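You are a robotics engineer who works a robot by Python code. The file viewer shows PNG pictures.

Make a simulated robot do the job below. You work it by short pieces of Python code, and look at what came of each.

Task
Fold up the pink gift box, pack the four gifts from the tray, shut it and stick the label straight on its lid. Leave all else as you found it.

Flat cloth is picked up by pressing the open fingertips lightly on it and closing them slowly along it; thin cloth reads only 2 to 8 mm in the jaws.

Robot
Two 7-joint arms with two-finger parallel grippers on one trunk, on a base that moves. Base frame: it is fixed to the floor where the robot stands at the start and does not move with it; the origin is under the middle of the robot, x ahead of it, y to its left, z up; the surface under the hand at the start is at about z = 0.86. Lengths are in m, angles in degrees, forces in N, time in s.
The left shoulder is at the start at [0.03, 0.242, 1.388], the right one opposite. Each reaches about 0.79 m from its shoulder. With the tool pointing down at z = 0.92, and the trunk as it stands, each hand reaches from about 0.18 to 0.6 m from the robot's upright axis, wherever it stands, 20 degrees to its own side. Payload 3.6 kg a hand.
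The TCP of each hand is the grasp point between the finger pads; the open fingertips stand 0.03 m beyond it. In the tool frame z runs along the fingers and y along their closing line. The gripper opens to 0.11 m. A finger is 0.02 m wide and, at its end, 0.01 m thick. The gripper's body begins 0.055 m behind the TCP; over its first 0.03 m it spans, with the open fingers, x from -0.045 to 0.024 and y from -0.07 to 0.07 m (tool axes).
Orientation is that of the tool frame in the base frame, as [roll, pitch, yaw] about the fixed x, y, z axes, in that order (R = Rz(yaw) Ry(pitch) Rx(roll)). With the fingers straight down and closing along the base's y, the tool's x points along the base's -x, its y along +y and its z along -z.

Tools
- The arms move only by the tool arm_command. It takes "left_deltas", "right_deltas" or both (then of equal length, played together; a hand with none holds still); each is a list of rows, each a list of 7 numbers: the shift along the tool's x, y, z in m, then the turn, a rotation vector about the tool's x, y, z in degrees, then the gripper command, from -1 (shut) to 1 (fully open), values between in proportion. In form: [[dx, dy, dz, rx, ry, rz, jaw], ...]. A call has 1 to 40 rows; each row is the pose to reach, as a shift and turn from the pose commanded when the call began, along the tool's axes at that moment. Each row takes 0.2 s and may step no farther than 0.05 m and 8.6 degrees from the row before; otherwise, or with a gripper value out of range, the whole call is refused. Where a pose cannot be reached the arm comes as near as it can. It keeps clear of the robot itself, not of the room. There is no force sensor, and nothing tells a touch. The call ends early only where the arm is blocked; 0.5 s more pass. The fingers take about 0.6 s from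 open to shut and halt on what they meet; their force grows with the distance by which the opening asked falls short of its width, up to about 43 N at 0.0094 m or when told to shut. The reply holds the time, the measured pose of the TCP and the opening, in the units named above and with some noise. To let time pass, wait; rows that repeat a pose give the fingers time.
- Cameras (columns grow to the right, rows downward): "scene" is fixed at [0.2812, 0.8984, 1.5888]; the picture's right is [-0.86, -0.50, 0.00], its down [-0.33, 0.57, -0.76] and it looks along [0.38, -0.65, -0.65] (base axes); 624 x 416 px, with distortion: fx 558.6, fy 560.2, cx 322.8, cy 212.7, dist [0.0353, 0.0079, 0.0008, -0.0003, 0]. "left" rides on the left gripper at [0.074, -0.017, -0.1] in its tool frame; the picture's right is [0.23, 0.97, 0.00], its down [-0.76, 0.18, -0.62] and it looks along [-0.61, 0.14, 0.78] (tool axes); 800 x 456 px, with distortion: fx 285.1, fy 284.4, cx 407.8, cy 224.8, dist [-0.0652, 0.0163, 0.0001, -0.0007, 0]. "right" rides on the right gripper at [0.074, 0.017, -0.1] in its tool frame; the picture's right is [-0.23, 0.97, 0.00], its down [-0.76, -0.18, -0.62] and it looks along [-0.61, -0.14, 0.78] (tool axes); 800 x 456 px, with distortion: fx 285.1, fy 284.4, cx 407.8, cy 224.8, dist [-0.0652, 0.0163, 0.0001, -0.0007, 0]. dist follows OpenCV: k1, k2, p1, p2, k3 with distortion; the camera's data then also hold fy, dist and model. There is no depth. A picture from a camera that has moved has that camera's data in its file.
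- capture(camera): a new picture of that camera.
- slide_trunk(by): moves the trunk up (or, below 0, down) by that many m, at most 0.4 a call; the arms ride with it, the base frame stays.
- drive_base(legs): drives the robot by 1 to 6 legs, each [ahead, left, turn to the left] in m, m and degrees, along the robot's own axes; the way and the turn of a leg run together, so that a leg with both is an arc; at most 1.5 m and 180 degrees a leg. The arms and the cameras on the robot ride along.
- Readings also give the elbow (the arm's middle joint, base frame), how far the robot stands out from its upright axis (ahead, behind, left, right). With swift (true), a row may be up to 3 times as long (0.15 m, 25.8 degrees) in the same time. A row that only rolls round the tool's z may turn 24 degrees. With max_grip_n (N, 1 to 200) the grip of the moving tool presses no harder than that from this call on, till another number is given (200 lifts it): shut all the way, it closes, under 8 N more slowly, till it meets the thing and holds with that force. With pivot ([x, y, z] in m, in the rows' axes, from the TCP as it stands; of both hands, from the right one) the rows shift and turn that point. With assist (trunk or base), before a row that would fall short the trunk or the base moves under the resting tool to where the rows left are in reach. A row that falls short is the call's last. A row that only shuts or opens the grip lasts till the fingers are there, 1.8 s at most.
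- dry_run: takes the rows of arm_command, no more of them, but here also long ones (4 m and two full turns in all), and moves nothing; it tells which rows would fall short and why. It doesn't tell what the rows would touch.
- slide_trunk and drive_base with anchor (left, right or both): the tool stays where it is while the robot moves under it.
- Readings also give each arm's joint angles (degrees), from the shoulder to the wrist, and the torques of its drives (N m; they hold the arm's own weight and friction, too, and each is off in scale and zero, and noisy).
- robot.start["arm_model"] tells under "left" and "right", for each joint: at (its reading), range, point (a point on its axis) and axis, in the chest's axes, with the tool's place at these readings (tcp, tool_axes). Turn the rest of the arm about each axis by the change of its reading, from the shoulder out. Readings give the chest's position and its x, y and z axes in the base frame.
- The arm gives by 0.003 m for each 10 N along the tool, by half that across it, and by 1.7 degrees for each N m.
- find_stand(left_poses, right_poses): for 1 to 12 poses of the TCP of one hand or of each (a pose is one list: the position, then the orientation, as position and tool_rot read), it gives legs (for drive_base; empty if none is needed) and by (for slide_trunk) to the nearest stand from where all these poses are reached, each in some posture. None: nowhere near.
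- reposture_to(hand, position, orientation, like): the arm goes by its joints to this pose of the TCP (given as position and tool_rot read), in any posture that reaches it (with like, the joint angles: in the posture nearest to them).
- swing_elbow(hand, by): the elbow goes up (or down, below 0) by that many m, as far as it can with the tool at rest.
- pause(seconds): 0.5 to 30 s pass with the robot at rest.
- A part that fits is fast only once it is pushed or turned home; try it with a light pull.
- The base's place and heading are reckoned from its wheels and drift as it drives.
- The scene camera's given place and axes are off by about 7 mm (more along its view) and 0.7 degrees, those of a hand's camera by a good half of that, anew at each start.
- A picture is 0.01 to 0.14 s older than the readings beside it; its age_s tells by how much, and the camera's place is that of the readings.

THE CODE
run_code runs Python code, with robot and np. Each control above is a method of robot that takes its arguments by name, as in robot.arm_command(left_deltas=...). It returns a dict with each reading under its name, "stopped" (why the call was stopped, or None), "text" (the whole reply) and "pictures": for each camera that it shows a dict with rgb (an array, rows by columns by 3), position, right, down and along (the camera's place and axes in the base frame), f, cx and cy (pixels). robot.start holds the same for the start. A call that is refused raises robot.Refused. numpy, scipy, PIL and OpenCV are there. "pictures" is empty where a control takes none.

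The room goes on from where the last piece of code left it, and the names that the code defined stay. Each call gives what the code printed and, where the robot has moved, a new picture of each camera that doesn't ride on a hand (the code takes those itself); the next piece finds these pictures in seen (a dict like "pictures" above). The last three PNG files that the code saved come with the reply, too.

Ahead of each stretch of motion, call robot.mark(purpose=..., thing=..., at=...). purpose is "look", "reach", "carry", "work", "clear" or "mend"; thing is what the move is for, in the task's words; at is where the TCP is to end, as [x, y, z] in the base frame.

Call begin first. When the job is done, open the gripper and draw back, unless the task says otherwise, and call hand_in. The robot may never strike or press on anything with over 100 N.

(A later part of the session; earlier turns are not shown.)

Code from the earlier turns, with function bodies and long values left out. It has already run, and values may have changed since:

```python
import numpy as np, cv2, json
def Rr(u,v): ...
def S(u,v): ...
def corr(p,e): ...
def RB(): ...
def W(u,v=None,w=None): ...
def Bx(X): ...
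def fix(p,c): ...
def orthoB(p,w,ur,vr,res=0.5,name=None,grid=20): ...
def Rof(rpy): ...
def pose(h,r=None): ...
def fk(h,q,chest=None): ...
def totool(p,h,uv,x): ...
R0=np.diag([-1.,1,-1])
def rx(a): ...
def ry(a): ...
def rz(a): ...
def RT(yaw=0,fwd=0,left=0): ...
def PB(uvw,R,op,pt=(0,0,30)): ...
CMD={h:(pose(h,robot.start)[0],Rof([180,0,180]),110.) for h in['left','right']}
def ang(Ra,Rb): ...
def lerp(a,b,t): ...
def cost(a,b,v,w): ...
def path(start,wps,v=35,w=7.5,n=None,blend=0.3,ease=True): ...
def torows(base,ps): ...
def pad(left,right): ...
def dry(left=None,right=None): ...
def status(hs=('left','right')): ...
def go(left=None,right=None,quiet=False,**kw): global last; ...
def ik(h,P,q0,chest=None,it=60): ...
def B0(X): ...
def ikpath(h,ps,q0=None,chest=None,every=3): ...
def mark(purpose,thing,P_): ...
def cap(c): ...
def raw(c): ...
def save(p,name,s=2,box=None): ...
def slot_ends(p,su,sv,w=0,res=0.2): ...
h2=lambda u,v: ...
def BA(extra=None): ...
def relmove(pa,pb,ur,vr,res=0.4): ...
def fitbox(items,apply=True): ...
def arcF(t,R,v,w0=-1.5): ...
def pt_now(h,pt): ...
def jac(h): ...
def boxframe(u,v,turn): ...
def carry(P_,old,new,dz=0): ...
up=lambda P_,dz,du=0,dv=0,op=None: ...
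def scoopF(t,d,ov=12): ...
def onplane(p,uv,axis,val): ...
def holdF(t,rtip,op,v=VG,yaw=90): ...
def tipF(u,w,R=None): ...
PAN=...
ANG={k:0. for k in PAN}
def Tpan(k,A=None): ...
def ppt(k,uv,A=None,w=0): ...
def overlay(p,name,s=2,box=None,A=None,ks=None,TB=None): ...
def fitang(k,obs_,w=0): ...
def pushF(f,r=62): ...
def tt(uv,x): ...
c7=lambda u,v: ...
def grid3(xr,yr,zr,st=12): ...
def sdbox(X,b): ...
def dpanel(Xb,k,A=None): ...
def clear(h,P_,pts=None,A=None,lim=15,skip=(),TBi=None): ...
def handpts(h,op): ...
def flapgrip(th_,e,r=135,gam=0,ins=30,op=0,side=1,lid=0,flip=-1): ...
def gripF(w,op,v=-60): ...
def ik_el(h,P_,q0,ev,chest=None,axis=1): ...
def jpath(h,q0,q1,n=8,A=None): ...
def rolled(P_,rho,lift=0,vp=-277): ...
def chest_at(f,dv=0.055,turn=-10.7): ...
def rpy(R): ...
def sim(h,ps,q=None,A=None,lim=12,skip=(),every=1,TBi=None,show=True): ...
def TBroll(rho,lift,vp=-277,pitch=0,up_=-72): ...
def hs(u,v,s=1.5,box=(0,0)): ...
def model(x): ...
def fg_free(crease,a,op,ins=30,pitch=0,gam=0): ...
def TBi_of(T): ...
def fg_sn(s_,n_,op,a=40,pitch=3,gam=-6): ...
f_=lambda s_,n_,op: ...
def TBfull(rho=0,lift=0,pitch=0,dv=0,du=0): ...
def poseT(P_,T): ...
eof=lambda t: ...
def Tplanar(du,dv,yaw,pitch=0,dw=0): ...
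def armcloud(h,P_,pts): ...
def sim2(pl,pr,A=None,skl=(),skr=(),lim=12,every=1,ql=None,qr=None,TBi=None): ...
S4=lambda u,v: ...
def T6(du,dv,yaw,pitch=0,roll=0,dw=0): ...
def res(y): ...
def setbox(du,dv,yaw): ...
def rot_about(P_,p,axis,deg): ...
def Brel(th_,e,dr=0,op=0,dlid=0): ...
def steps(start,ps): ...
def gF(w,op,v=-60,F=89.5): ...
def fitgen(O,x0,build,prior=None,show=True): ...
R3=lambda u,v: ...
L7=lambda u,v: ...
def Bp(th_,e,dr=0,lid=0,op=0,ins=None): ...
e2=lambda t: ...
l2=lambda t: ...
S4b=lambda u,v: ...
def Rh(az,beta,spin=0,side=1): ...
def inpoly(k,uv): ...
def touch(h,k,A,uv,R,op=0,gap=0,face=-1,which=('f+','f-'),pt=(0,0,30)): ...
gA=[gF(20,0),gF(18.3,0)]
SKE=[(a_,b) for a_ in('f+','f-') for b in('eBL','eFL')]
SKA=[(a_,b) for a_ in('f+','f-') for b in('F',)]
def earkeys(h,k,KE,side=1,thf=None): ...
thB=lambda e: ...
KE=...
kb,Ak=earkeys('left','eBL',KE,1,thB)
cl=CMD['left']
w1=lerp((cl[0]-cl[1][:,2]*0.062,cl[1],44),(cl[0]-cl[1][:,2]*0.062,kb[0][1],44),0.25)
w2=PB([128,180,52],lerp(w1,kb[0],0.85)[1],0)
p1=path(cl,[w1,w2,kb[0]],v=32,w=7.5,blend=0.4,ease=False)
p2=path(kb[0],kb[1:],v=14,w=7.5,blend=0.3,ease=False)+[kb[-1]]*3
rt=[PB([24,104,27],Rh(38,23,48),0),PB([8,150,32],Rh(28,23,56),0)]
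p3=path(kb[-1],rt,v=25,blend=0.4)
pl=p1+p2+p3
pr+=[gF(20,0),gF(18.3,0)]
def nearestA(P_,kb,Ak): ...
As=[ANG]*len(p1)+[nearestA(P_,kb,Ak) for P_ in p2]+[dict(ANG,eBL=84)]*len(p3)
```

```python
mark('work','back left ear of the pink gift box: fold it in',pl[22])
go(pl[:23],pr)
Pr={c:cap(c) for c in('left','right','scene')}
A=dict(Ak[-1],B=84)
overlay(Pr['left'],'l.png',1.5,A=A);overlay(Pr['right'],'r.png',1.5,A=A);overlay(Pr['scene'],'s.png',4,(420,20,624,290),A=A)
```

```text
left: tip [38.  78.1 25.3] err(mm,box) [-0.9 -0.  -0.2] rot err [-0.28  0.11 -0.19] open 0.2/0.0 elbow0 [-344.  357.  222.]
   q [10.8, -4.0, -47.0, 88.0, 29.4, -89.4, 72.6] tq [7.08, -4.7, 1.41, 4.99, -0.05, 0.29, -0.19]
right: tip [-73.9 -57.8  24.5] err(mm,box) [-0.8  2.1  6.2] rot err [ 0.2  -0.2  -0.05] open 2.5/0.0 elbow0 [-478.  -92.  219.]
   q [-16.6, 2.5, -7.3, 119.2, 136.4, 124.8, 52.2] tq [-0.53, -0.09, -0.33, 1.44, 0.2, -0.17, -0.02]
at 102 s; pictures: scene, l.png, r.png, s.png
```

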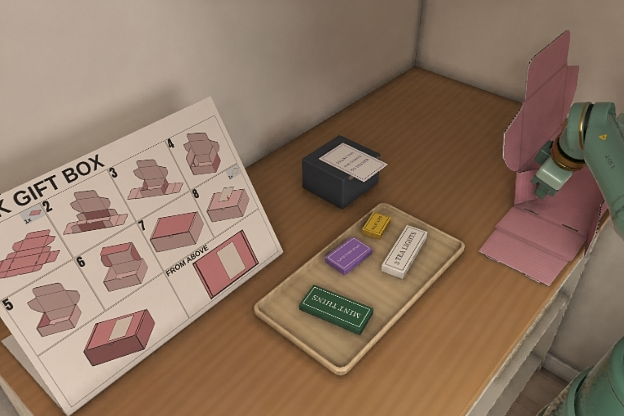

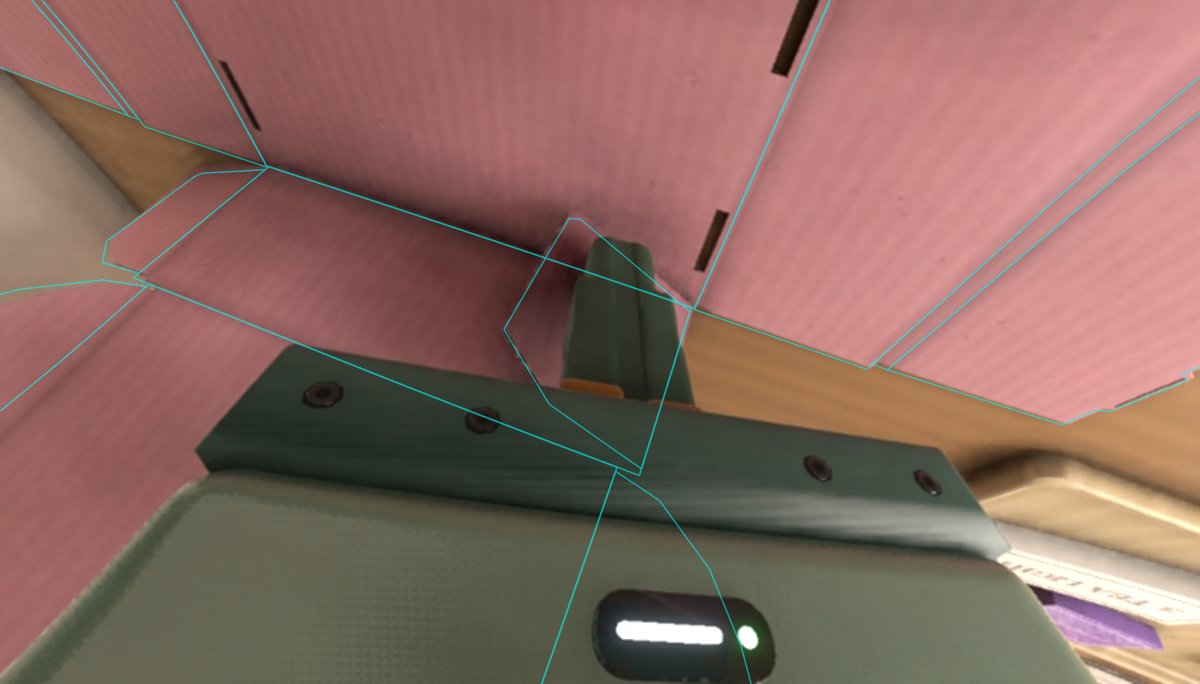

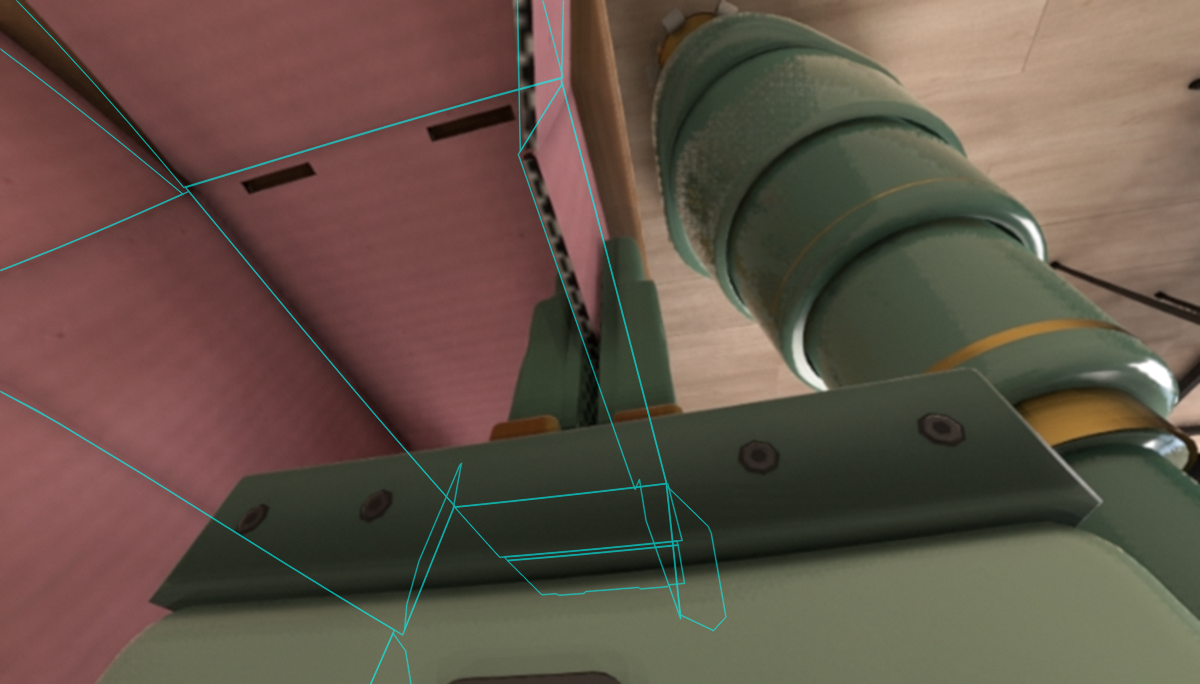

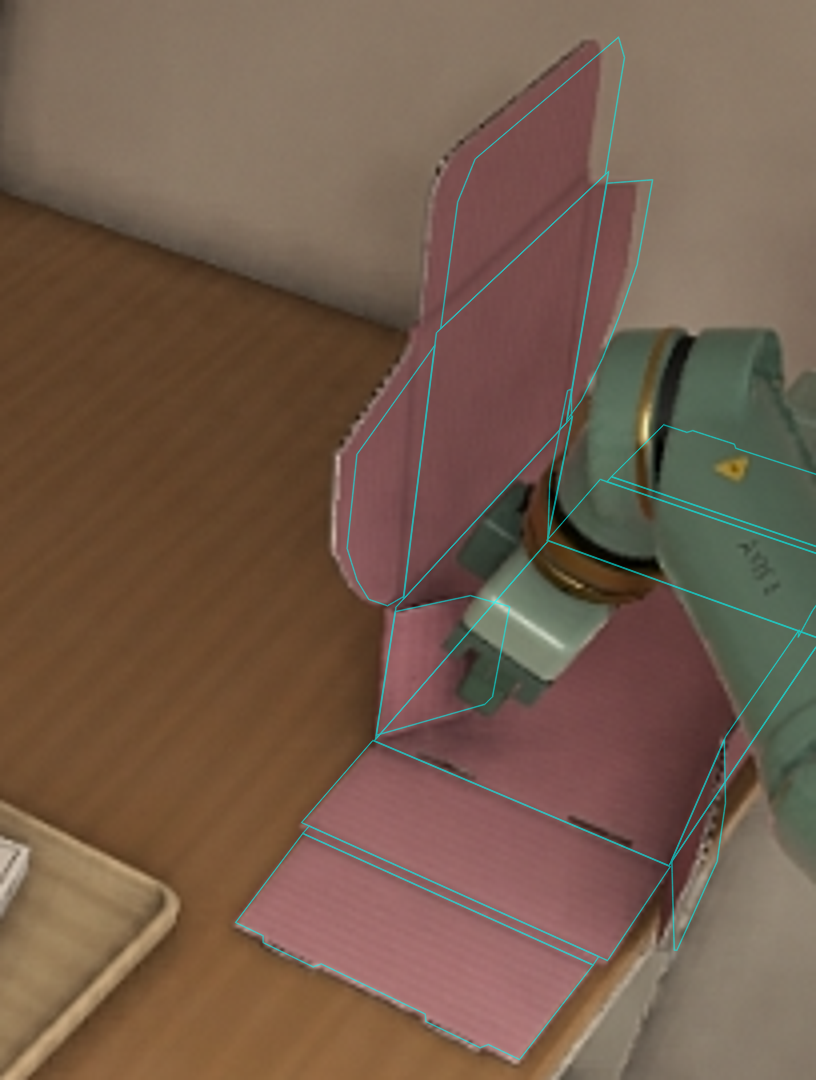

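```python
ANG.update(F=89.5,eBL=84)
KF=[(-20,5,16,68,45,34,9),(0,5,16,70,46,34,0),(30,5,16,74,46,33,0),(60,3,17,80,46,32,0),(90,0,18,86,46,31,0),(120,0,19,90,46,30,0),(148,0,20,90,46,30,0)]
kf,Af=earkeys('left','eFL',KF,1)
rt=[PB([24,104,27],Rh(38,23,47),0),PB([5,160,32],Rh(26,21,56),0),PB([-60,205,36],Rh(12,18,64),0),PB([-122,196,36],Rh(6,16,67),0),kf[0]]
p1=path(CMD['left'],rt,v=36,blend=0.4,ease=True)
p2=path(kf[0],kf[1:],v=18,w=7.5,blend=0.3,ease=False)+[kf[-1]]
pl=p1+p2
As=[ANG]*len(p1)+[nearestA(P_,kf,Af) for P_ in p2]
print(len(p1),len(p2))
sim2(pl,None,As,skl=[],skr=SKA+[('body','F')],lim=10)
print(steps(CMD['left'],pl).max(0),dry(pl))
```

```text
contact (e,h,rho) [(-20, 57, 57), (0, 57, 64), (30, 36, 40), (60, 35, 48), (90, 34, 55), (120, 33, 42), (148, 34, 49)]
9 10
 0 |L [30 94 26] e0 dq4 m22j2 el374 {'f+:eBL': 0, 'f-:eBL': 9} |R [-73 -60  18] e0 dq2 m25j2 el-90 {} hh64
 1 |L [ 17 125  29] e0 dq6 m27j2 el403 {'f+:eBL': 6, 'f-:eBL': 0} |R [-73 -60  18] e0 dq0 m25j2 el-90 {} hh95
 2 |L [  3 156  32] e0 dq6 m32j2 el428 {} |R [-73 -60  18] e0 dq0 m25j2 el-90 {} hh125
 3 |L [-22 179  34] e0 dq5 m35j4 el449 {} |R [-73 -60  18] e0 dq0 m25j2 el-90 {} hh144
 4 |L [-52 197  35] e0 dq5 m30j4 el468 {} |R [-73 -60  18] e0 dq0 m25j2 el-90 {} hh159
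 5 |L [-86 201  36] e0 dq4 m26j4 el476 {} |R [-73 -60  18] e0 dq0 m25j2 el-90 {} hh160
 6 |L [-117  189   36] e0 dq3 m24j4 el470 {} |R [-73 -60  18] e0 dq0 m25j2 el-90 {} hh146
 7 |L [-117  156   34] e0 dq5 m28j4 el440 {'f+:eFL': 7} |R [-73 -60  18] e0 dq0 m25j2 el-90 {} hh113
 8 |L [-115  143   34] e0 dq2 m30j4 el428 {'f+:eFL': 8} |R [-73 -60  18] e0 dq0 m25j2 el-90 {} hh100
 9 |L [-100  150   34] e0 dq2 m31j4 el430 {} |R [-73 -60  18] e0 dq0 m25j2 el-90 {} hh107
10 |L [-85 157  34] e0 dq2 m32j4 el430 {'f+:eFL': 0, 'f-:eFL': 1} |R [-73 -60  18] e0 dq0 m25j2 el-90 {} hh114
11 |L [-68 158  33] e0 dq2 m31j2 el425 {'f+:eFL': 8, 'f-:eFL': 5} |R [-73 -60  18] e0 dq0 m25j2 el-90 {} hh116
12 |L [-52 153  33] e0 dq3 m30j2 el416 {'f+:eFL': 0, 'f-:eFL': 0} |R [-73 -60  18] e0 dq0 m25j2 el-90 {} hh114
13 |L [-38 143  32] e0 dq3 m27j2 el405 {'f+:eFL': 3, 'f-:eFL': 0} |R [-73 -60  18] e0 dq0 m25j2 el-90 {} hh108
14 |L [-30 129  32] e0 dq3 m25j2 el391 {'f-:eFL': 6} |R [-73 -60  18] e0 dq0 m25j2 el-90 {} hh96
15 |L [-26 112  31] e0 dq3 m22j2 el377 {'f+:eFL': 0, 'f-:eFL': 0} |R [-73 -60  18] e0 dq0 m25j2 el-90 {} hh82
16 |L [-27  95  30] e0 dq2 m20j2 el366 {'f+:eFL': 2, 'f-:eFL': 0} |R [-73 -60  18] e0 dq0 m25j2 el-90 {} hh67
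17 |L [-35  80  30] e0 dq2 m19j2 el358 {'f+:eFL': 5, 'f-:eFL': 0} |R [-73 -60  18] e0 dq0 m25j2 el-90 {} hh53
18 |L [-35  80  30] e0 dq0 m19j2 el358 {'f+:eFL': 5, 'f-:eFL': 0} |R [-73 -60  18] e0 dq0 m25j2 el-90 {} hh53
[33.67776784  3.34262062] every row is in reach
at 102 s; pictures: scene
```

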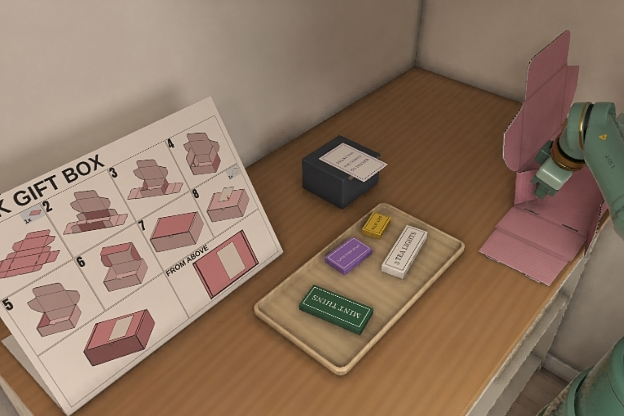

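```python
mark('reach','front left ear of the pink gift box',p1[-1])
go(p1)
Ps={c:cap(c) for c in('left','scene')}
overlay(Ps['left'],'l.png',1.5);overlay(Ps['scene'],'s.png',4,(420,20,624,290))
```

```text
left: tip [-114.5  143.8   34.6] err(mm,box) [0.8 0.8 0.9] rot err [-0.06 -0.16  0.08] open 0.2/0.0 elbow0 [-432.  428.  215.]
   q [-5.6, 9.3, -49.9, 113.8, 43.0, -107.3, 70.6] tq [1.47, -0.82, 1.21, 5.5, 0.17, 0.27, -0.2]
at 104 s; pictures: scene, l.png, s.png
```

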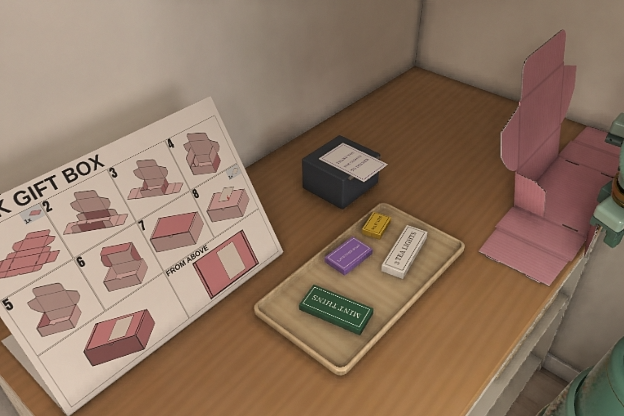

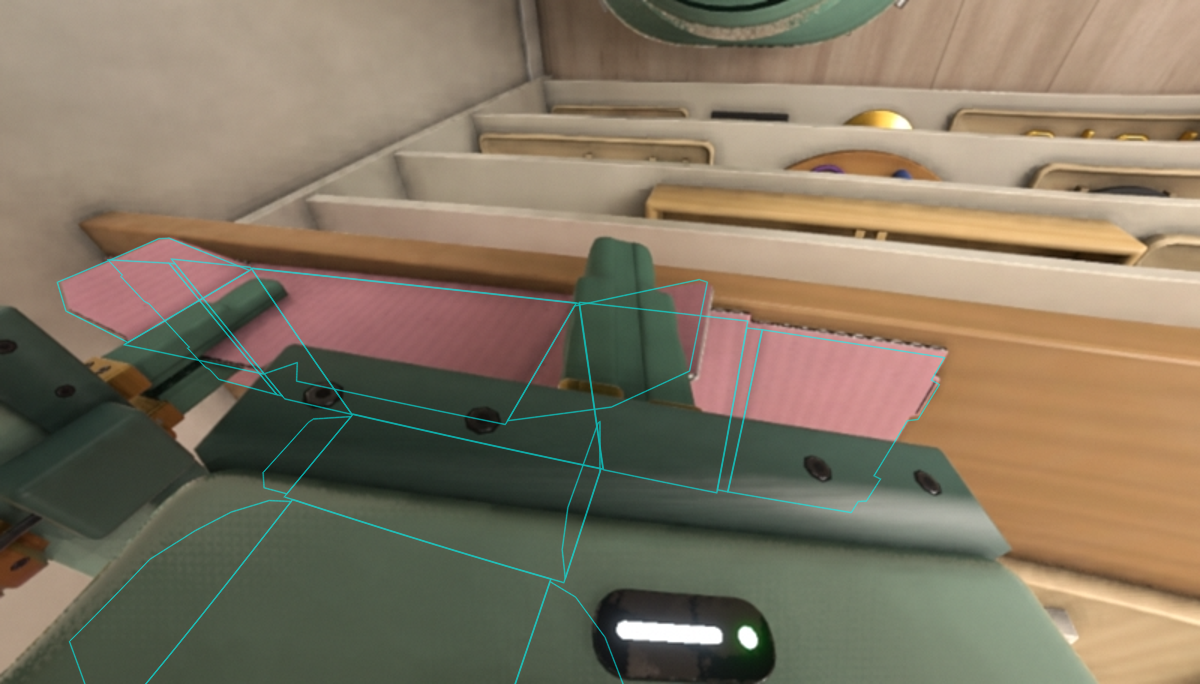

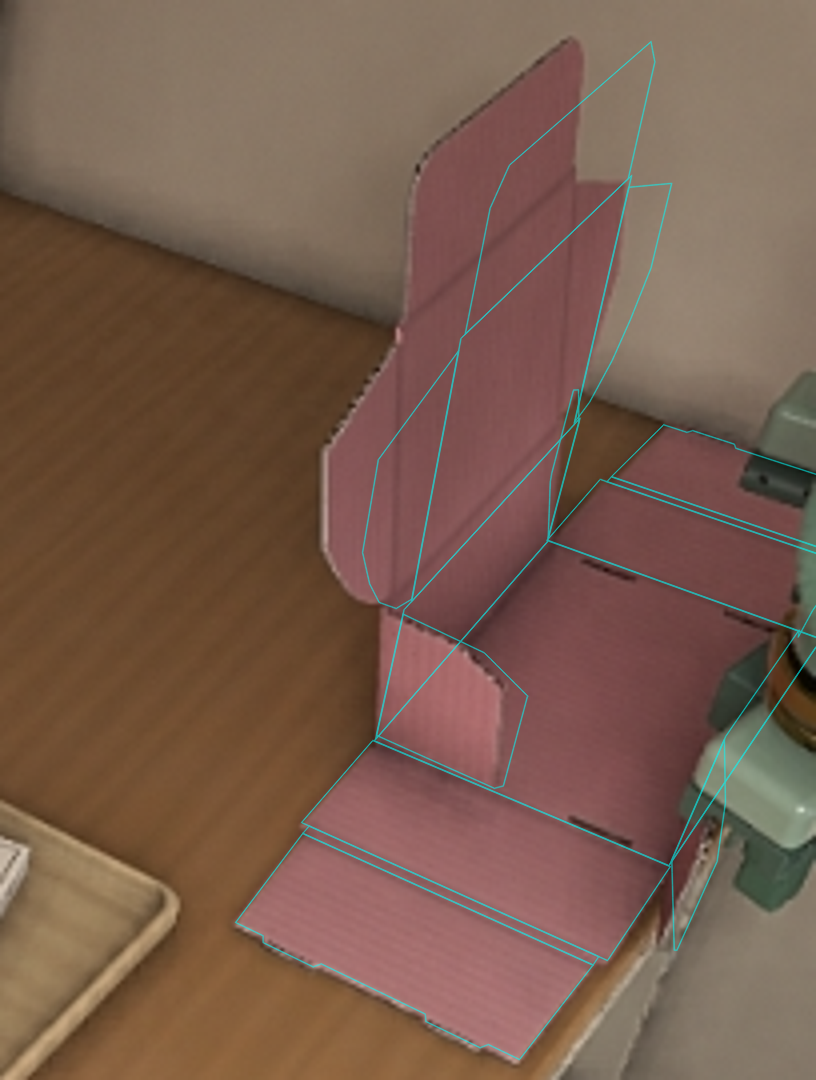

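```python
def fitB(p,pts,show=True):
    O=[(p,k,uv,S4b(*px)) for k,uv,px in pts]
    return fitgen(O,[80,-1.7,80],lambda x:(dict(ANG,B=x[0],lid=x[1],eBL=x[2]),T6(0,0,0)),lambda x:[0.3*(x[1]+1)],show)
x=fitB(Ps['scene'],[('lid',(287,98),(404,320)),('lid',(287,-98),(575,177)),('dR',(258.3,-171),(626,183)),('dL',(258.3,171),(326,450)),('eBL',(131.3,176.8),(503,688)),('eBL',(78,176.8),(500,782)),('eBL',(147,110.8),(385,608))])
ANG.update(B=x[0],lid=x[1],eBL=x[2])
KF=[(-20,5,16,68,45,34,9),(0,5,16,70,46,34,0),(30,5,16,74,46,33,0),(60,3,17,80,46,32,0),(90,0,18,86,46,31,0),(120,0,19,90,46,30,0),(152,0,20,90,46,30,0)]
kf,Af=earkeys('left','eFL',KF,1)
p2=path(kf[0],kf[1:],v=18,w=7.5,blend=0.3,ease=False)+[kf[-1]]
mark('work','front left ear of the pink gift box: fold it in',p2[-1])
go(p2)
Pt={c:cap(c) for c in('left','scene')}
overlay(Pt['left'],'l.png',1.5,A=Af[-1]);overlay(Pt['scene'],'s.png',4,(420,20,624,290),A=Af[-1])
```

```text
[80.5 -2.6 77. ] res [ 0.6  0.7 -0.5 -1.6 -0.  -1.8  0.3 -0.4  0.6 -0.6 -1.4 -0.4  0.1  0.2
 -0.5]
contact (e,h,rho) [(-20, 57, 57), (0, 57, 64), (30, 36, 40), (60, 35, 48), (90, 34, 55), (120, 33, 42), (152, 34, 50)]
left: tip [-37.7  77.5  29.9] err(mm,box) [-0.4  0.1 -0.4] rot err [0.3  0.1  0.05] open 0.2/0.0 elbow0 [-367.  364.  214.]
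   q [6.0, -3.1, -45.2, 94.5, 46.5, -103.1, 80.2] tq [4.54, -4.47, 0.7, 5.09, 0.44, 0.45, -0.24]
at 106 s; pictures: scene, l.png, s.png
```

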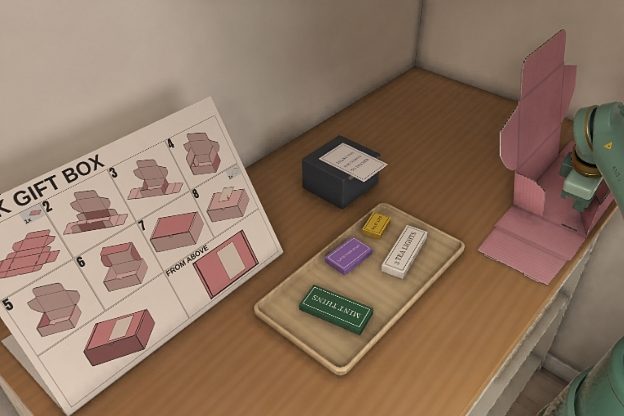

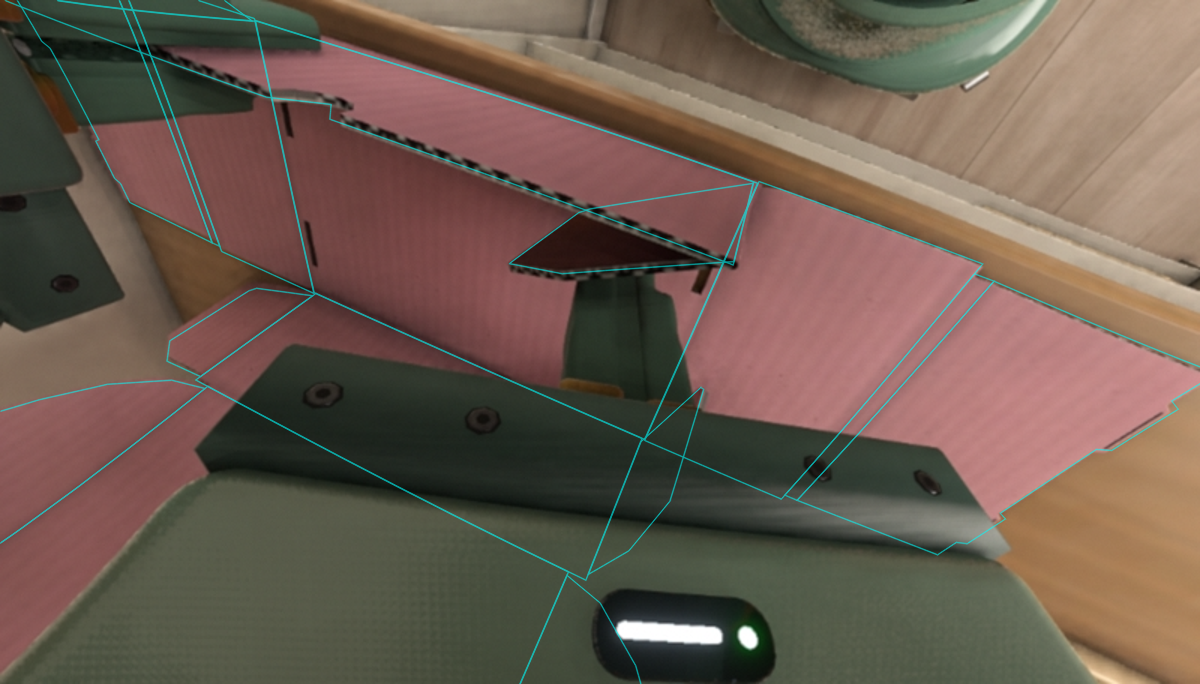

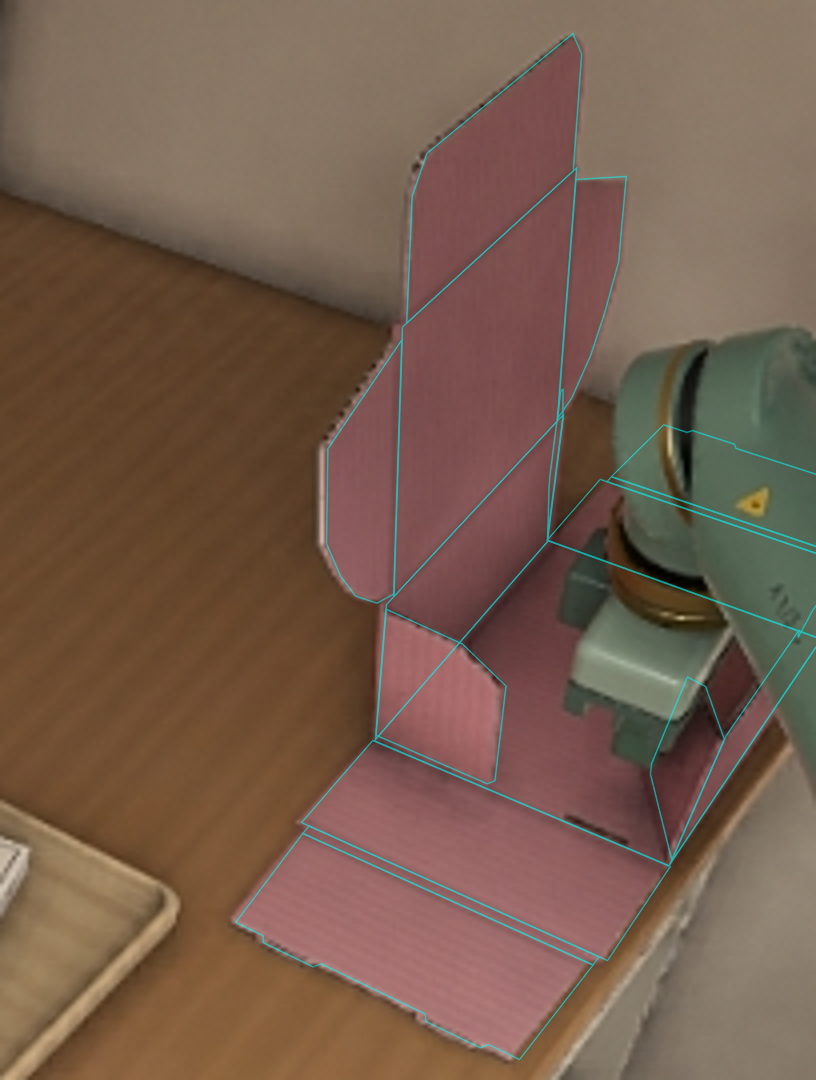

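```python
ANG.update(eFL=82,B=80.2)
def gAp(F=89.5,press=0,rho=0,lift=0):
    P_=gF(24.2-press,0);P_=rot_about(P_,[-72,0,-1],[0,1,0],F-89.5);return rolled(P_,rho,lift)
def Bs(u,v,w,be,op=0): return PB([u,v,w],Rh(0,be,90),op)
uB=-38
pl=path(CMD['left'],[PB([-24,104,30],Rh(0,21,90),0),Bs(-24,160,32,26),Bs(uB,270,42,42),Bs(uB,305,24,49),Bs(uB,285,15,50),Bs(uB,240,14,50)],v=34,w=6,blend=0.35)
n=len(pl);print(n)
rh=np.interp(np.arange(n),[0,3,5,6,7,8,9],[0,0,0,1.2,3.6,6,7.2]);ff=np.interp(np.arange(n),[0,3,9],[89.5,89.5,85]);pp=np.interp(np.arange(n),[0,3,5],[5.9,5.9,0])
pr=[gAp(ff[i],pp[i],rh[i],min(1,rh[i])) for i in range(n)]
sim2(pl,pr,[dict(ANG,F=f) for f in ff],skr=SKA+[('body','F')],lim=12,TBi=[TBi_of(TBroll(r_,min(1,r_))) for r_ in rh])
print(steps(CMD['left'],pl).max(0),steps(CMD['right'],pr).max(0),dry(pl,pr))
```

```text
11
 0 |L [-30  92  30] e0 dq2 m22j2 el376 {'f+:eFL': 0, 'f-:eFL': 7} |R [-73 -60  18] e0 dq2 m25j2 el-91 {} hh67
 1 |L [-24 122  31] e0 dq5 m27j2 el402 {'f+:eFL': 1, 'f-:eFL': 0} |R [-73 -60  18] e0 dq0 m25j2 el-91 {} hh100
 2 |L [-24 151  32] e0 dq5 m32j2 el431 {} |R [-73 -60  18] e0 dq0 m25j2 el-91 {} hh135
 3 |L [-27 180  34] e0 dq5 m37j2 el461 {} |R [-73 -60  18] e0 dq0 m25j2 el-91 {} hh171
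 4 |L [-30 209  36] e0 dq6 m36j4 el490 {} |R [-73 -60  21] e0 dq1 m25j2 el-90 {} hh207
 5 |L [-34 238  39] e0 dq7 m35j4 el516 {} |R [-74 -60  24] e0 dq1 m24j4 el-89 {} hh244
 6 |L [-37 267  39] e0 dq9 m36j4 el538 {} |R [-74 -61  30] e0 dq2 m23j4 el-91 {} hh285
 7 |L [-38 294  30] e0 dq12 m42j4 el550 {'f-:iL': 11} |R [-75 -62  39] e0 dq3 m21j4 el-95 {} hh323
 8 |L [-38 283  16] e0 dq6 m47j4 el536 {'f+:table': 10} |R [-75 -64  48] e0 dq3 m19j4 el-99 {} hh326
 9 |L [-38 252  14] e0 dq5 m47j4 el519 {'f+:table': 9} |R [-75 -65  52] e0 dq2 m17j5 el-99 {} hh303
10 |L [-38 240  14] e0 dq2 m46j2 el512 {'f+:table': 8, 'f-:iL': 6} |R [-75 -65  52] e0 dq0 m17j5 el-99 {} hh291
[31.02302265  4.96478402] [9.34400617 2.51444184] every row is in reach
at 106 s; pictures: scene
```

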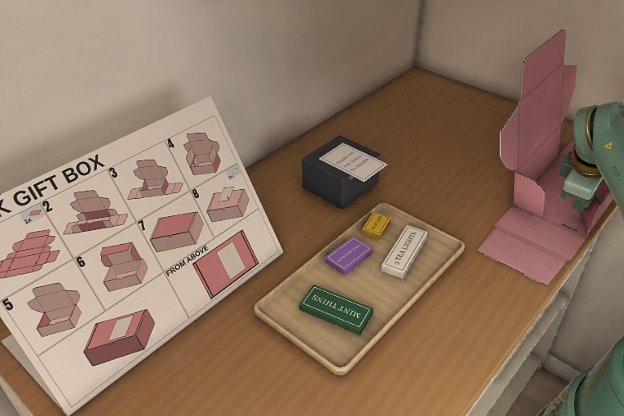

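```python
pl=path(CMD['left'],[PB([-24,104,30],Rh(0,21,90),0),Bs(-24,160,32,26),Bs(uB,272,43,43),Bs(uB,303,28,49),Bs(uB,300,16,50)],v=34,w=6,blend=0.35)
n=len(pl);print(n)
rh=np.interp(np.arange(n),[0,n-5,n-4,n-3,n-2,n-1],[0,0,1,3.4,6,7.2]);ff=np.interp(np.arange(n),[0,3,n-1],[89.5,89.5,85]);pp=np.interp(np.arange(n),[0,2,n-5],[5.9,5.9,0])
pr=[gAp(ff[i],pp[i],rh[i],min(1,rh[i])) for i in range(n)]
sim2(pl,pr,[dict(ANG,F=f) for f in ff],skr=SKA+[('body','F')],lim=14,TBi=[TBi_of(TBroll(r_,min(1,r_))) for r_ in rh])
mark('reach','left side wall of the pink gift box',pl[-1])
go(pl,pr)
Pu={c:cap(c) for c in('left','right','scene')}
A=dict(ANG,F=85);T=TBroll(7.2,1)
overlay(Pu['left'],'l.png',1.5,A=A,TB=T);overlay(Pu['right'],'r.png',1.5,A=A,TB=T);overlay(Pu['scene'],'s.png',4,(420,20,624,290),A=A,TB=T)
```

```text
9
 0 |L [-29  93  30] e0 dq2 m22j2 el376 {'f+:eFL': 0, 'f-:eFL': 6} |R [-73 -60  18] e0 dq2 m25j2 el-91 {} hh67
 1 |L [-24 123  31] e0 dq5 m27j2 el403 {'f+:eFL': 2, 'f-:eFL': 0} |R [-73 -60  18] e0 dq0 m25j2 el-91 {} hh102
 2 |L [-24 154  32] e0 dq5 m32j2 el433 {} |R [-73 -60  18] e0 dq0 m25j2 el-91 {} hh138
 3 |L [-27 184  34] e0 dq6 m37j4 el465 {} |R [-73 -60  21] e0 dq1 m25j2 el-92 {} hh175
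 4 |L [-31 214  37] e0 dq7 m35j4 el494 {} |R [-74 -60  24] e0 dq1 m25j4 el-91 {} hh214
 5 |L [-34 244  40] e0 dq8 m35j4 el521 {} |R [-74 -60  29] e0 dq1 m23j4 el-92 {} hh255
 6 |L [-38 274  40] e0 dq10 m37j4 el543 {'f+:iL': 3, 'f-:iL': 6} |R [-74 -62  38] e0 dq3 m21j4 el-95 {} hh300
 7 |L [-38 301  28] e0 dq12 m44j4 el551 {} |R [-75 -64  48] e0 dq3 m19j4 el-99 {} hh338
 8 |L [-38 300  16] e0 dq4 m48j4 el545 {'f+:table': 10} |R [-75 -65  52] e0 dq2 m17j5 el-99 {} hh346
left: tip [-39.2 301.3  17. ] err(mm,box) [-1.2  1.3  1. ] rot err [ 0.1  -0.1  -0.05] open 0.2/0.0 elbow0 [-442.  548.  248.]
   q [-10.7, 29.1, -15.6, 97.0, 98.5, -79.0, 24.6] tq [2.49, 5.95, 3.49, 3.89, 0.61, 0.29, -0.18]
right: tip [-74.8 -62.9  51.5] err(mm,box) [ 0.3  2.  -0.5] rot err [-0.3  -0.2   0.13] open 2.5/0.0 elbow0 [-496.  -94.  225.]
   q [-20.2, 2.4, -0.9, 126.6, 145.9, 123.7, 49.0] tq [1.44, 0.12, 0.38, 6.05, 0.26, 0.05, -0.08]
at 108 s; pictures: scene, l.png, r.png, s.png
```

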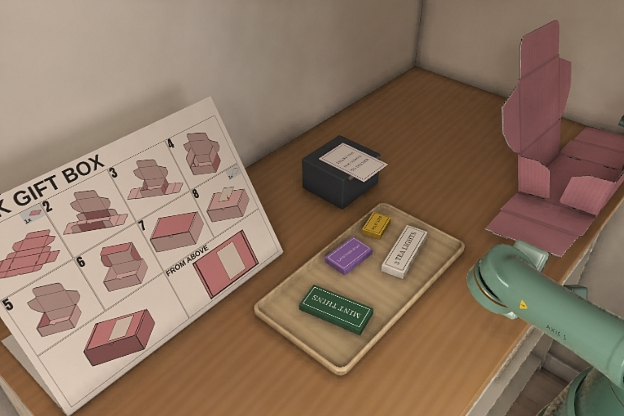

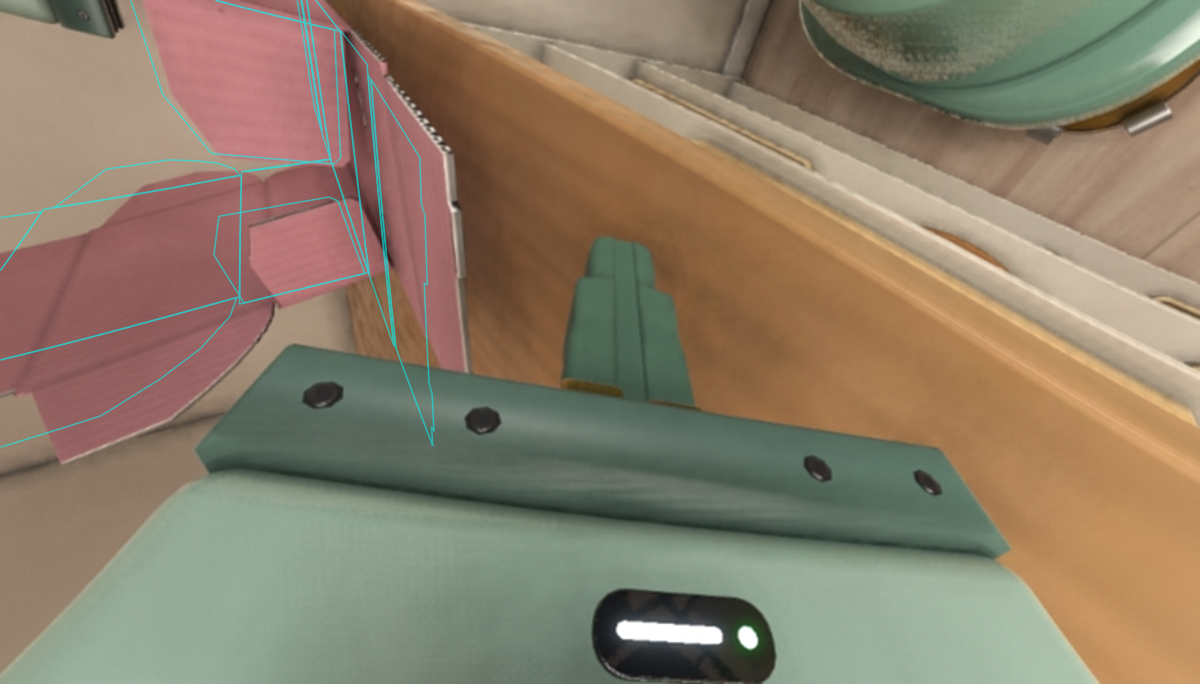

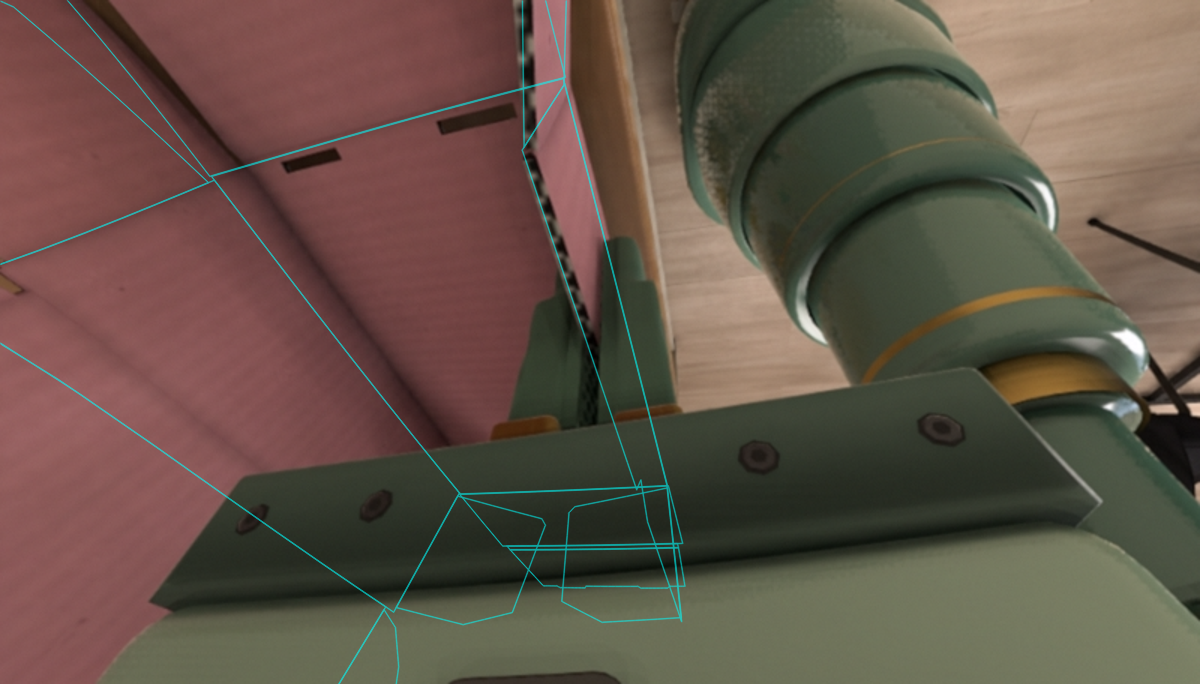

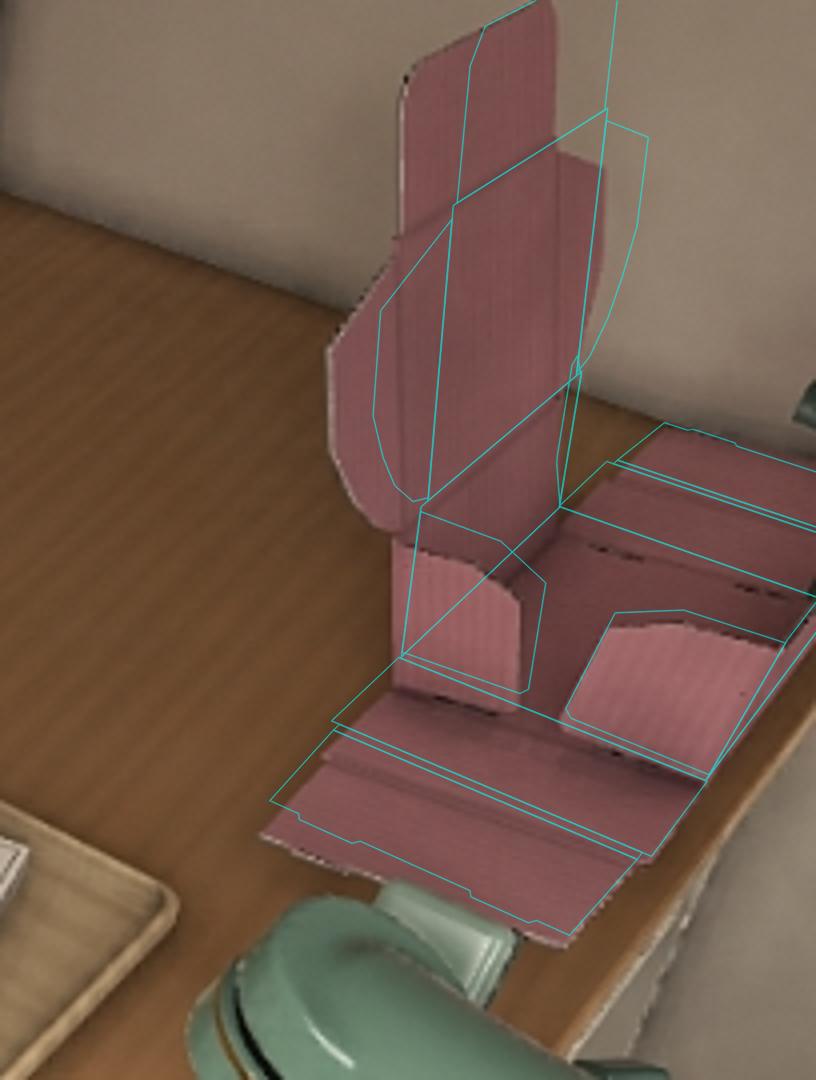

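```python
O=[(Pu['right'],'base',(-52,-106.6),hs(515,110)),(Pu['right'],'base',(-23,-106.6),hs(440,128)),(Pu['right'],'base',(23,-106.6),hs(340,154)),(Pu['right'],'base',(52,-106.6),hs(284,167)),(Pu['right'],'B',(149.5,-102.5),hs(22,293)),
   (Pu['left'],'iL',(-65.5,273.5),hs(447,155)),(Pu['left'],'oL',(-72.7,191.6),hs(380,66)),(Pu['left'],'eFL',(-144.3,152.6),hs(166,92)),(Pu['left'],'eFL',(-131.3,176.8),hs(221,153)),(Pu['left'],'eBL',(131.3,176.8),hs(251,228)),(Pu['left'],'eBL',(147,110.8),hs(279,306)),(Pu['left'],'dL',(258.3,171),hs(62,461)),
   (Pu['scene'],'iL',(65.5,273.5),S4b(261,835)),(Pu['scene'],'iL',(-65.5,273.5),S4b(568,944)),(Pu['scene'],'lid',(287,98),S4b(401,236)),(Pu['scene'],'lid',(287,-98),S4b(556,142)),(Pu['scene'],'eBL',(131.3,176.8),S4b(521,604)),(Pu['scene'],'eFL',(-131.3,176.8),S4b(611,628)),(Pu['scene'],'eFL',(-78,176.8),S4b(560,724))]
x=fitgen(O,[7,1,5,80,-2,77,80,80,0],lambda x:(dict(ANG,B=x[3],lid=x[4],eBL=x[5],eFL=x[6],F=x[7],oL=x[8]),TBroll(x[0],x[1],pitch=x[2])))
Au=dict(ANG,B=x[3],lid=x[4],eBL=x[5],eFL=x[6],F=x[7],oL=x[8]);Tu=TBroll(x[0],x[1],pitch=x[2])
print(Tu(ppt('iL',[(-38,277.5),(65,273.5)],Au)).round(1))
ANG.update(eBL=x[5],eFL=x[6])
overlay(Pu['left'],'l.png',3,(0,0,400,320),A=Au,TB=Tu)
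```

```text
[ 6.6  0.8  5.  79.8 -2.9 75.2 74.1 79.  -0.3] res [-1.8 -0.1 -1.2 -0.1 -1.5 -0.4 -0.3  0.4  1.8 -1.6 -0.6  1.6  1.1 -0.3
  2.4  0.1 -2.5  0.5 -0.3  0.1  0.7  0.4 -1.9  2.8 -0.2  0.1 -1.1  1.2
 -0.6  0.5 -1.3 -0.7 -0.2 -0.3  0.2  0.4  0.2 -0. ]
[[-38.2 274.3  60.8]
 [ 64.4 271.3  51.5]]
at 108 s; pictures: l.png
```

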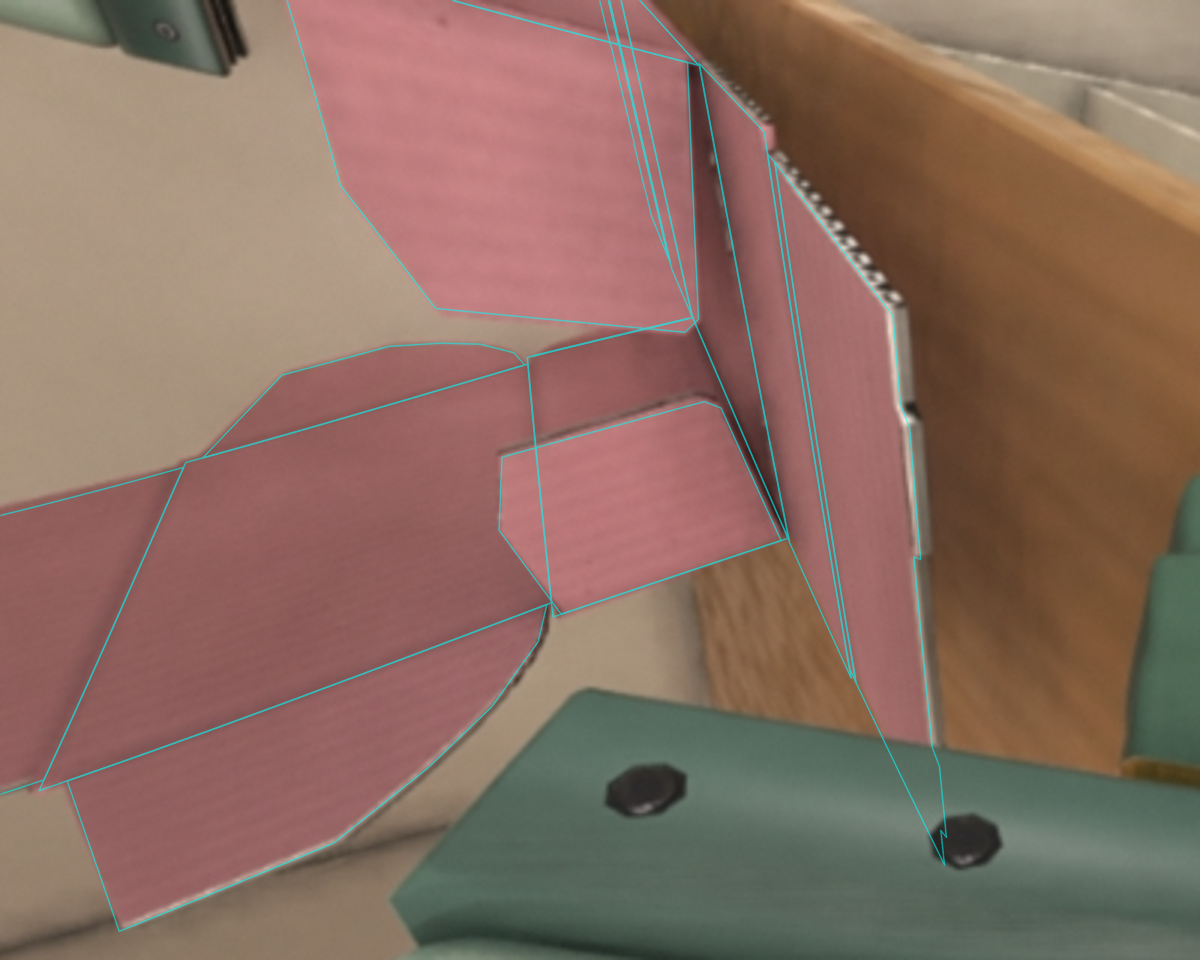

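```python
def wallpose(h,S,ang,u,be,op,ri=45,gap=0,A0=None):
    "inner finger of hand h on the outer face of the inner side wall S ('L'/'R'), ri from its crease"
    side=1 if S=='L' else -1;A=dict(A0 or ANG);A['o'+S],A['b'+S],A['i'+S]=ang
    R=Rh(0,be,90,side);sg=-1 if (RB().T@R)[1,1]*side>0 else 1
    P_,c=touch(h,'i'+S,A,(u,side*(198.4+ri)),R,op,gap,which=('f-' if sg<0 else 'f+',),pt=(0,sg*(op/2+5),30))
    return P_,A,round(abs(c[1])-198.4)
KW=[((22,7,6),-38,48,0,42),((34,8,7),-38,44,0,42),((48,7,6),-37,39,6,43),((62,7,6),-34,34,18,44),((76,7,6),-30,29,32,45),((89,7,6),-26,25,46,45),((90,20,16),-24,21,58,47)]
kw=[];Aw=[]
for ang,u,be,op,ri in KW:
    P_,A,c=wallpose('left','L',ang,u,be,op,ri,A0=dict(ANG,eFL=np.interp(ang[0],(35,85),(75,90)),eBL=np.interp(ang[0],(35,85),(75,90)),F=np.interp(ang[0],(62,89),(80,88))));kw.append(P_);Aw.append(A);print(ang,'contact r',c,'tip',Bx(P_[0]+P_[1]@[0,0,.03]).round(0))
pl=path(CMD['left'],[Bs(uB,243,14,50)],n=3)
pr=[gAp(f,0,7.2,1) for f in(84,82.5,81)];TT=[TBi_of(TBroll(6.6,1,pitch=4))]*3;As=[dict(ANG,F=80)]*3
p2=path(pl[-1],[kw[0]],n=4,ease=False)
pr+=[gAp(80,p_,r_,min(1,r_)) for p_,r_ in((0,5.8),(0,3.3),(0,1.0),(3,0))];TT+=[TBi_of(TBroll(r_,0)) for r_ in(5.8,3.3,1,0)];As+=[dict(ANG,F=80,oL=o,bL=o/3,iL=o/3) for o in(4,10,17,22)]
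p3=path(kw[0],kw[1:],v=19,blend=0.3,ease=False)+[kw[-1]]
A3_=[nearestA(P_,kw,Aw) for P_ in p3]
pl+=p2+p3;As+=A3_;TT+=[None]*len(p3)
ff=np.interp(np.arange(len(p3)),[0,len(p3)-7,len(p3)-3],[80,80,88.5]);pr+=[gAp(f,5) for f in ff]
SKW=[(a_,b) for a_ in('f-',) for b in('iL',)]
sim2(pl,pr,As,skl=SKW,skr=SKA+[('body','F')],lim=10,TBi=TT)
print(steps(CMD['left'],pl).max(0),steps(CMD['right'],pr).max(0),dry(pl,pr))
```

```text
(22, 7, 6) contact r 74 tip [-38. 238.  41.]
(34, 8, 7) contact r 69 tip [-38. 222.  71.]
(48, 7, 6) contact r 44 tip [-37. 202.  94.]
(62, 7, 6) contact r 46 tip [-34. 182. 109.]
(76, 7, 6) contact r 47 tip [-30. 158. 118.]
(89, 7, 6) contact r 48 tip [-26. 135. 119.]
(90, 20, 16) contact r 51 tip [-24. 118. 114.]
 0 |L [-38 284  15] e0 dq3 m47j4 el537 {'f+:table': 10} |R [-76 -65  52] e0 dq2 m17j5 el-91 {} hh332
 1 |L [-38 255  14] e0 dq4 m46j4 el521 {'f+:table': 9} |R [-76 -65  52] e0 dq3 m16j5 el-85 {} hh305
 2 |L [-38 243  14] e0 dq2 m46j2 el514 {'f+:table': 8} |R [-77 -65  52] e0 dq3 m15j5 el-79 {} hh294
 3 |L [-38 242  21] e0 dq2 m45j4 el516 {} |R [-77 -64  46] e0 dq4 m16j5 el-70 {} hh286
 4 |L [-38 241  28] e0 dq2 m43j4 el519 {} |R [-77 -62  37] e0 dq3 m18j4 el-62 {} hh273
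 5 |L [-38 239  34] e0 dq2 m41j4 el521 {} |R [-77 -60  28] e0 dq3 m18j2 el-56 {} hh262
 6 |L [-38 238  41] e0 dq2 m39j4 el523 {} |R [-77 -60  21] e0 dq2 m18j2 el-52 {} hh254
 7 |L [-38 229  57] e0 dq7 m35j4 el523 {} |R [-76 -60  19] e0 dq1 m17j2 el-51 {} hh242
 8 |L [-38 220  72] e0 dq7 m31j4 el523 {} |R [-76 -60  19] e0 dq0 m17j2 el-51 {} hh230
 9 |L [-37 209  85] e0 dq8 m28j4 el518 {} |R [-76 -60  19] e0 dq0 m17j2 el-51 {} hh216
10 |L [-36 197  97] e0 dq8 m25j4 el510 {} |R [-76 -60  19] e0 dq0 m17j2 el-51 {} hh199
11 |L [-34 184 107] e0 dq8 m24j4 el498 {} |R [-76 -60  19] e0 dq4 m18j2 el-56 {} hh180
12 |L [-32 168 114] e0 dq7 m24j4 el482 {} |R [-75 -60  19] e0 dq4 m19j2 el-60 {} hh159
13 |L [-29 152 118] e0 dq6 m26j4 el463 {} |R [-74 -60  19] e0 dq4 m20j2 el-65 {} hh137
14 |L [-26 135 119] e0 dq5 m28j4 el443 {} |R [-74 -60  19] e0 dq4 m21j2 el-71 {} hh114
15 |L [-24 118 114] e0 dq4 m30j2 el420 {} |R [-74 -60  19] e0 dq0 m21j2 el-71 {} hh92
16 |L [-24 118 114] e0 dq0 m30j2 el420 {} |R [-74 -60  19] e0 dq0 m21j2 el-71 {} hh92
[29.2487574   3.81621042] [9.74801787 2.5       ] every row is in reach
at 108 s; pictures: scene
```

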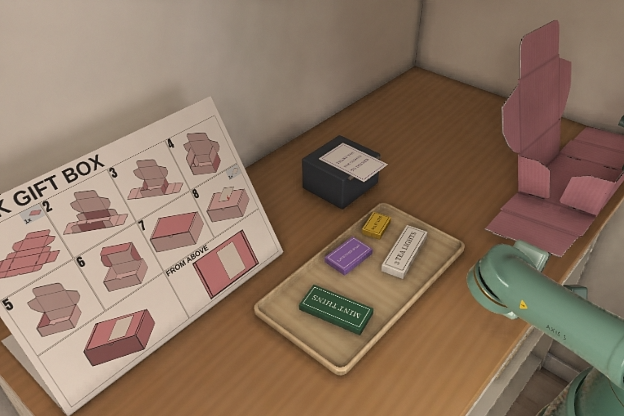

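```python
mark('work','left side wall of the pink gift box: fold it up',pl[14])
go(pl[:15],pr[:15])
Pv={c:cap(c) for c in('left','right','scene')}
A=Aw[5]
overlay(Pv['left'],'l.png',1.5,A=A);overlay(Pv['right'],'r.png',1.5,A=A);overlay(Pv['scene'],'s.png',4,(420,20,624,290),A=A)
```

```text
left: tip [-25.6 135.9 118.8] err(mm,box) [0.4 1.2 0.2] rot err [ 0.12  0.1  -0.05] open 46.2/46.4 elbow0 [-335.  441.  224.]
   q [12.2, 11.1, -44.8, 115.9, 70.5, -116.2, 95.5] tq [6.64, -1.96, 2.47, 4.57, 0.28, 0.49, -0.17]
right: tip [-73.3 -57.2  23.9] err(mm,box) [-0.   2.8  4.7] rot err [-0.   -0.4  -0.25] open 2.5/0.0 elbow0 [-485.  -84.  222.]
   q [-17.7, 0.5, -6.0, 119.9, 136.1, 122.5, 51.6] tq [-0.89, -0.83, 0.26, 1.48, -0.01, -0.23, -0.14]
at 112 s; pictures: scene, l.png, r.png, s.png
```

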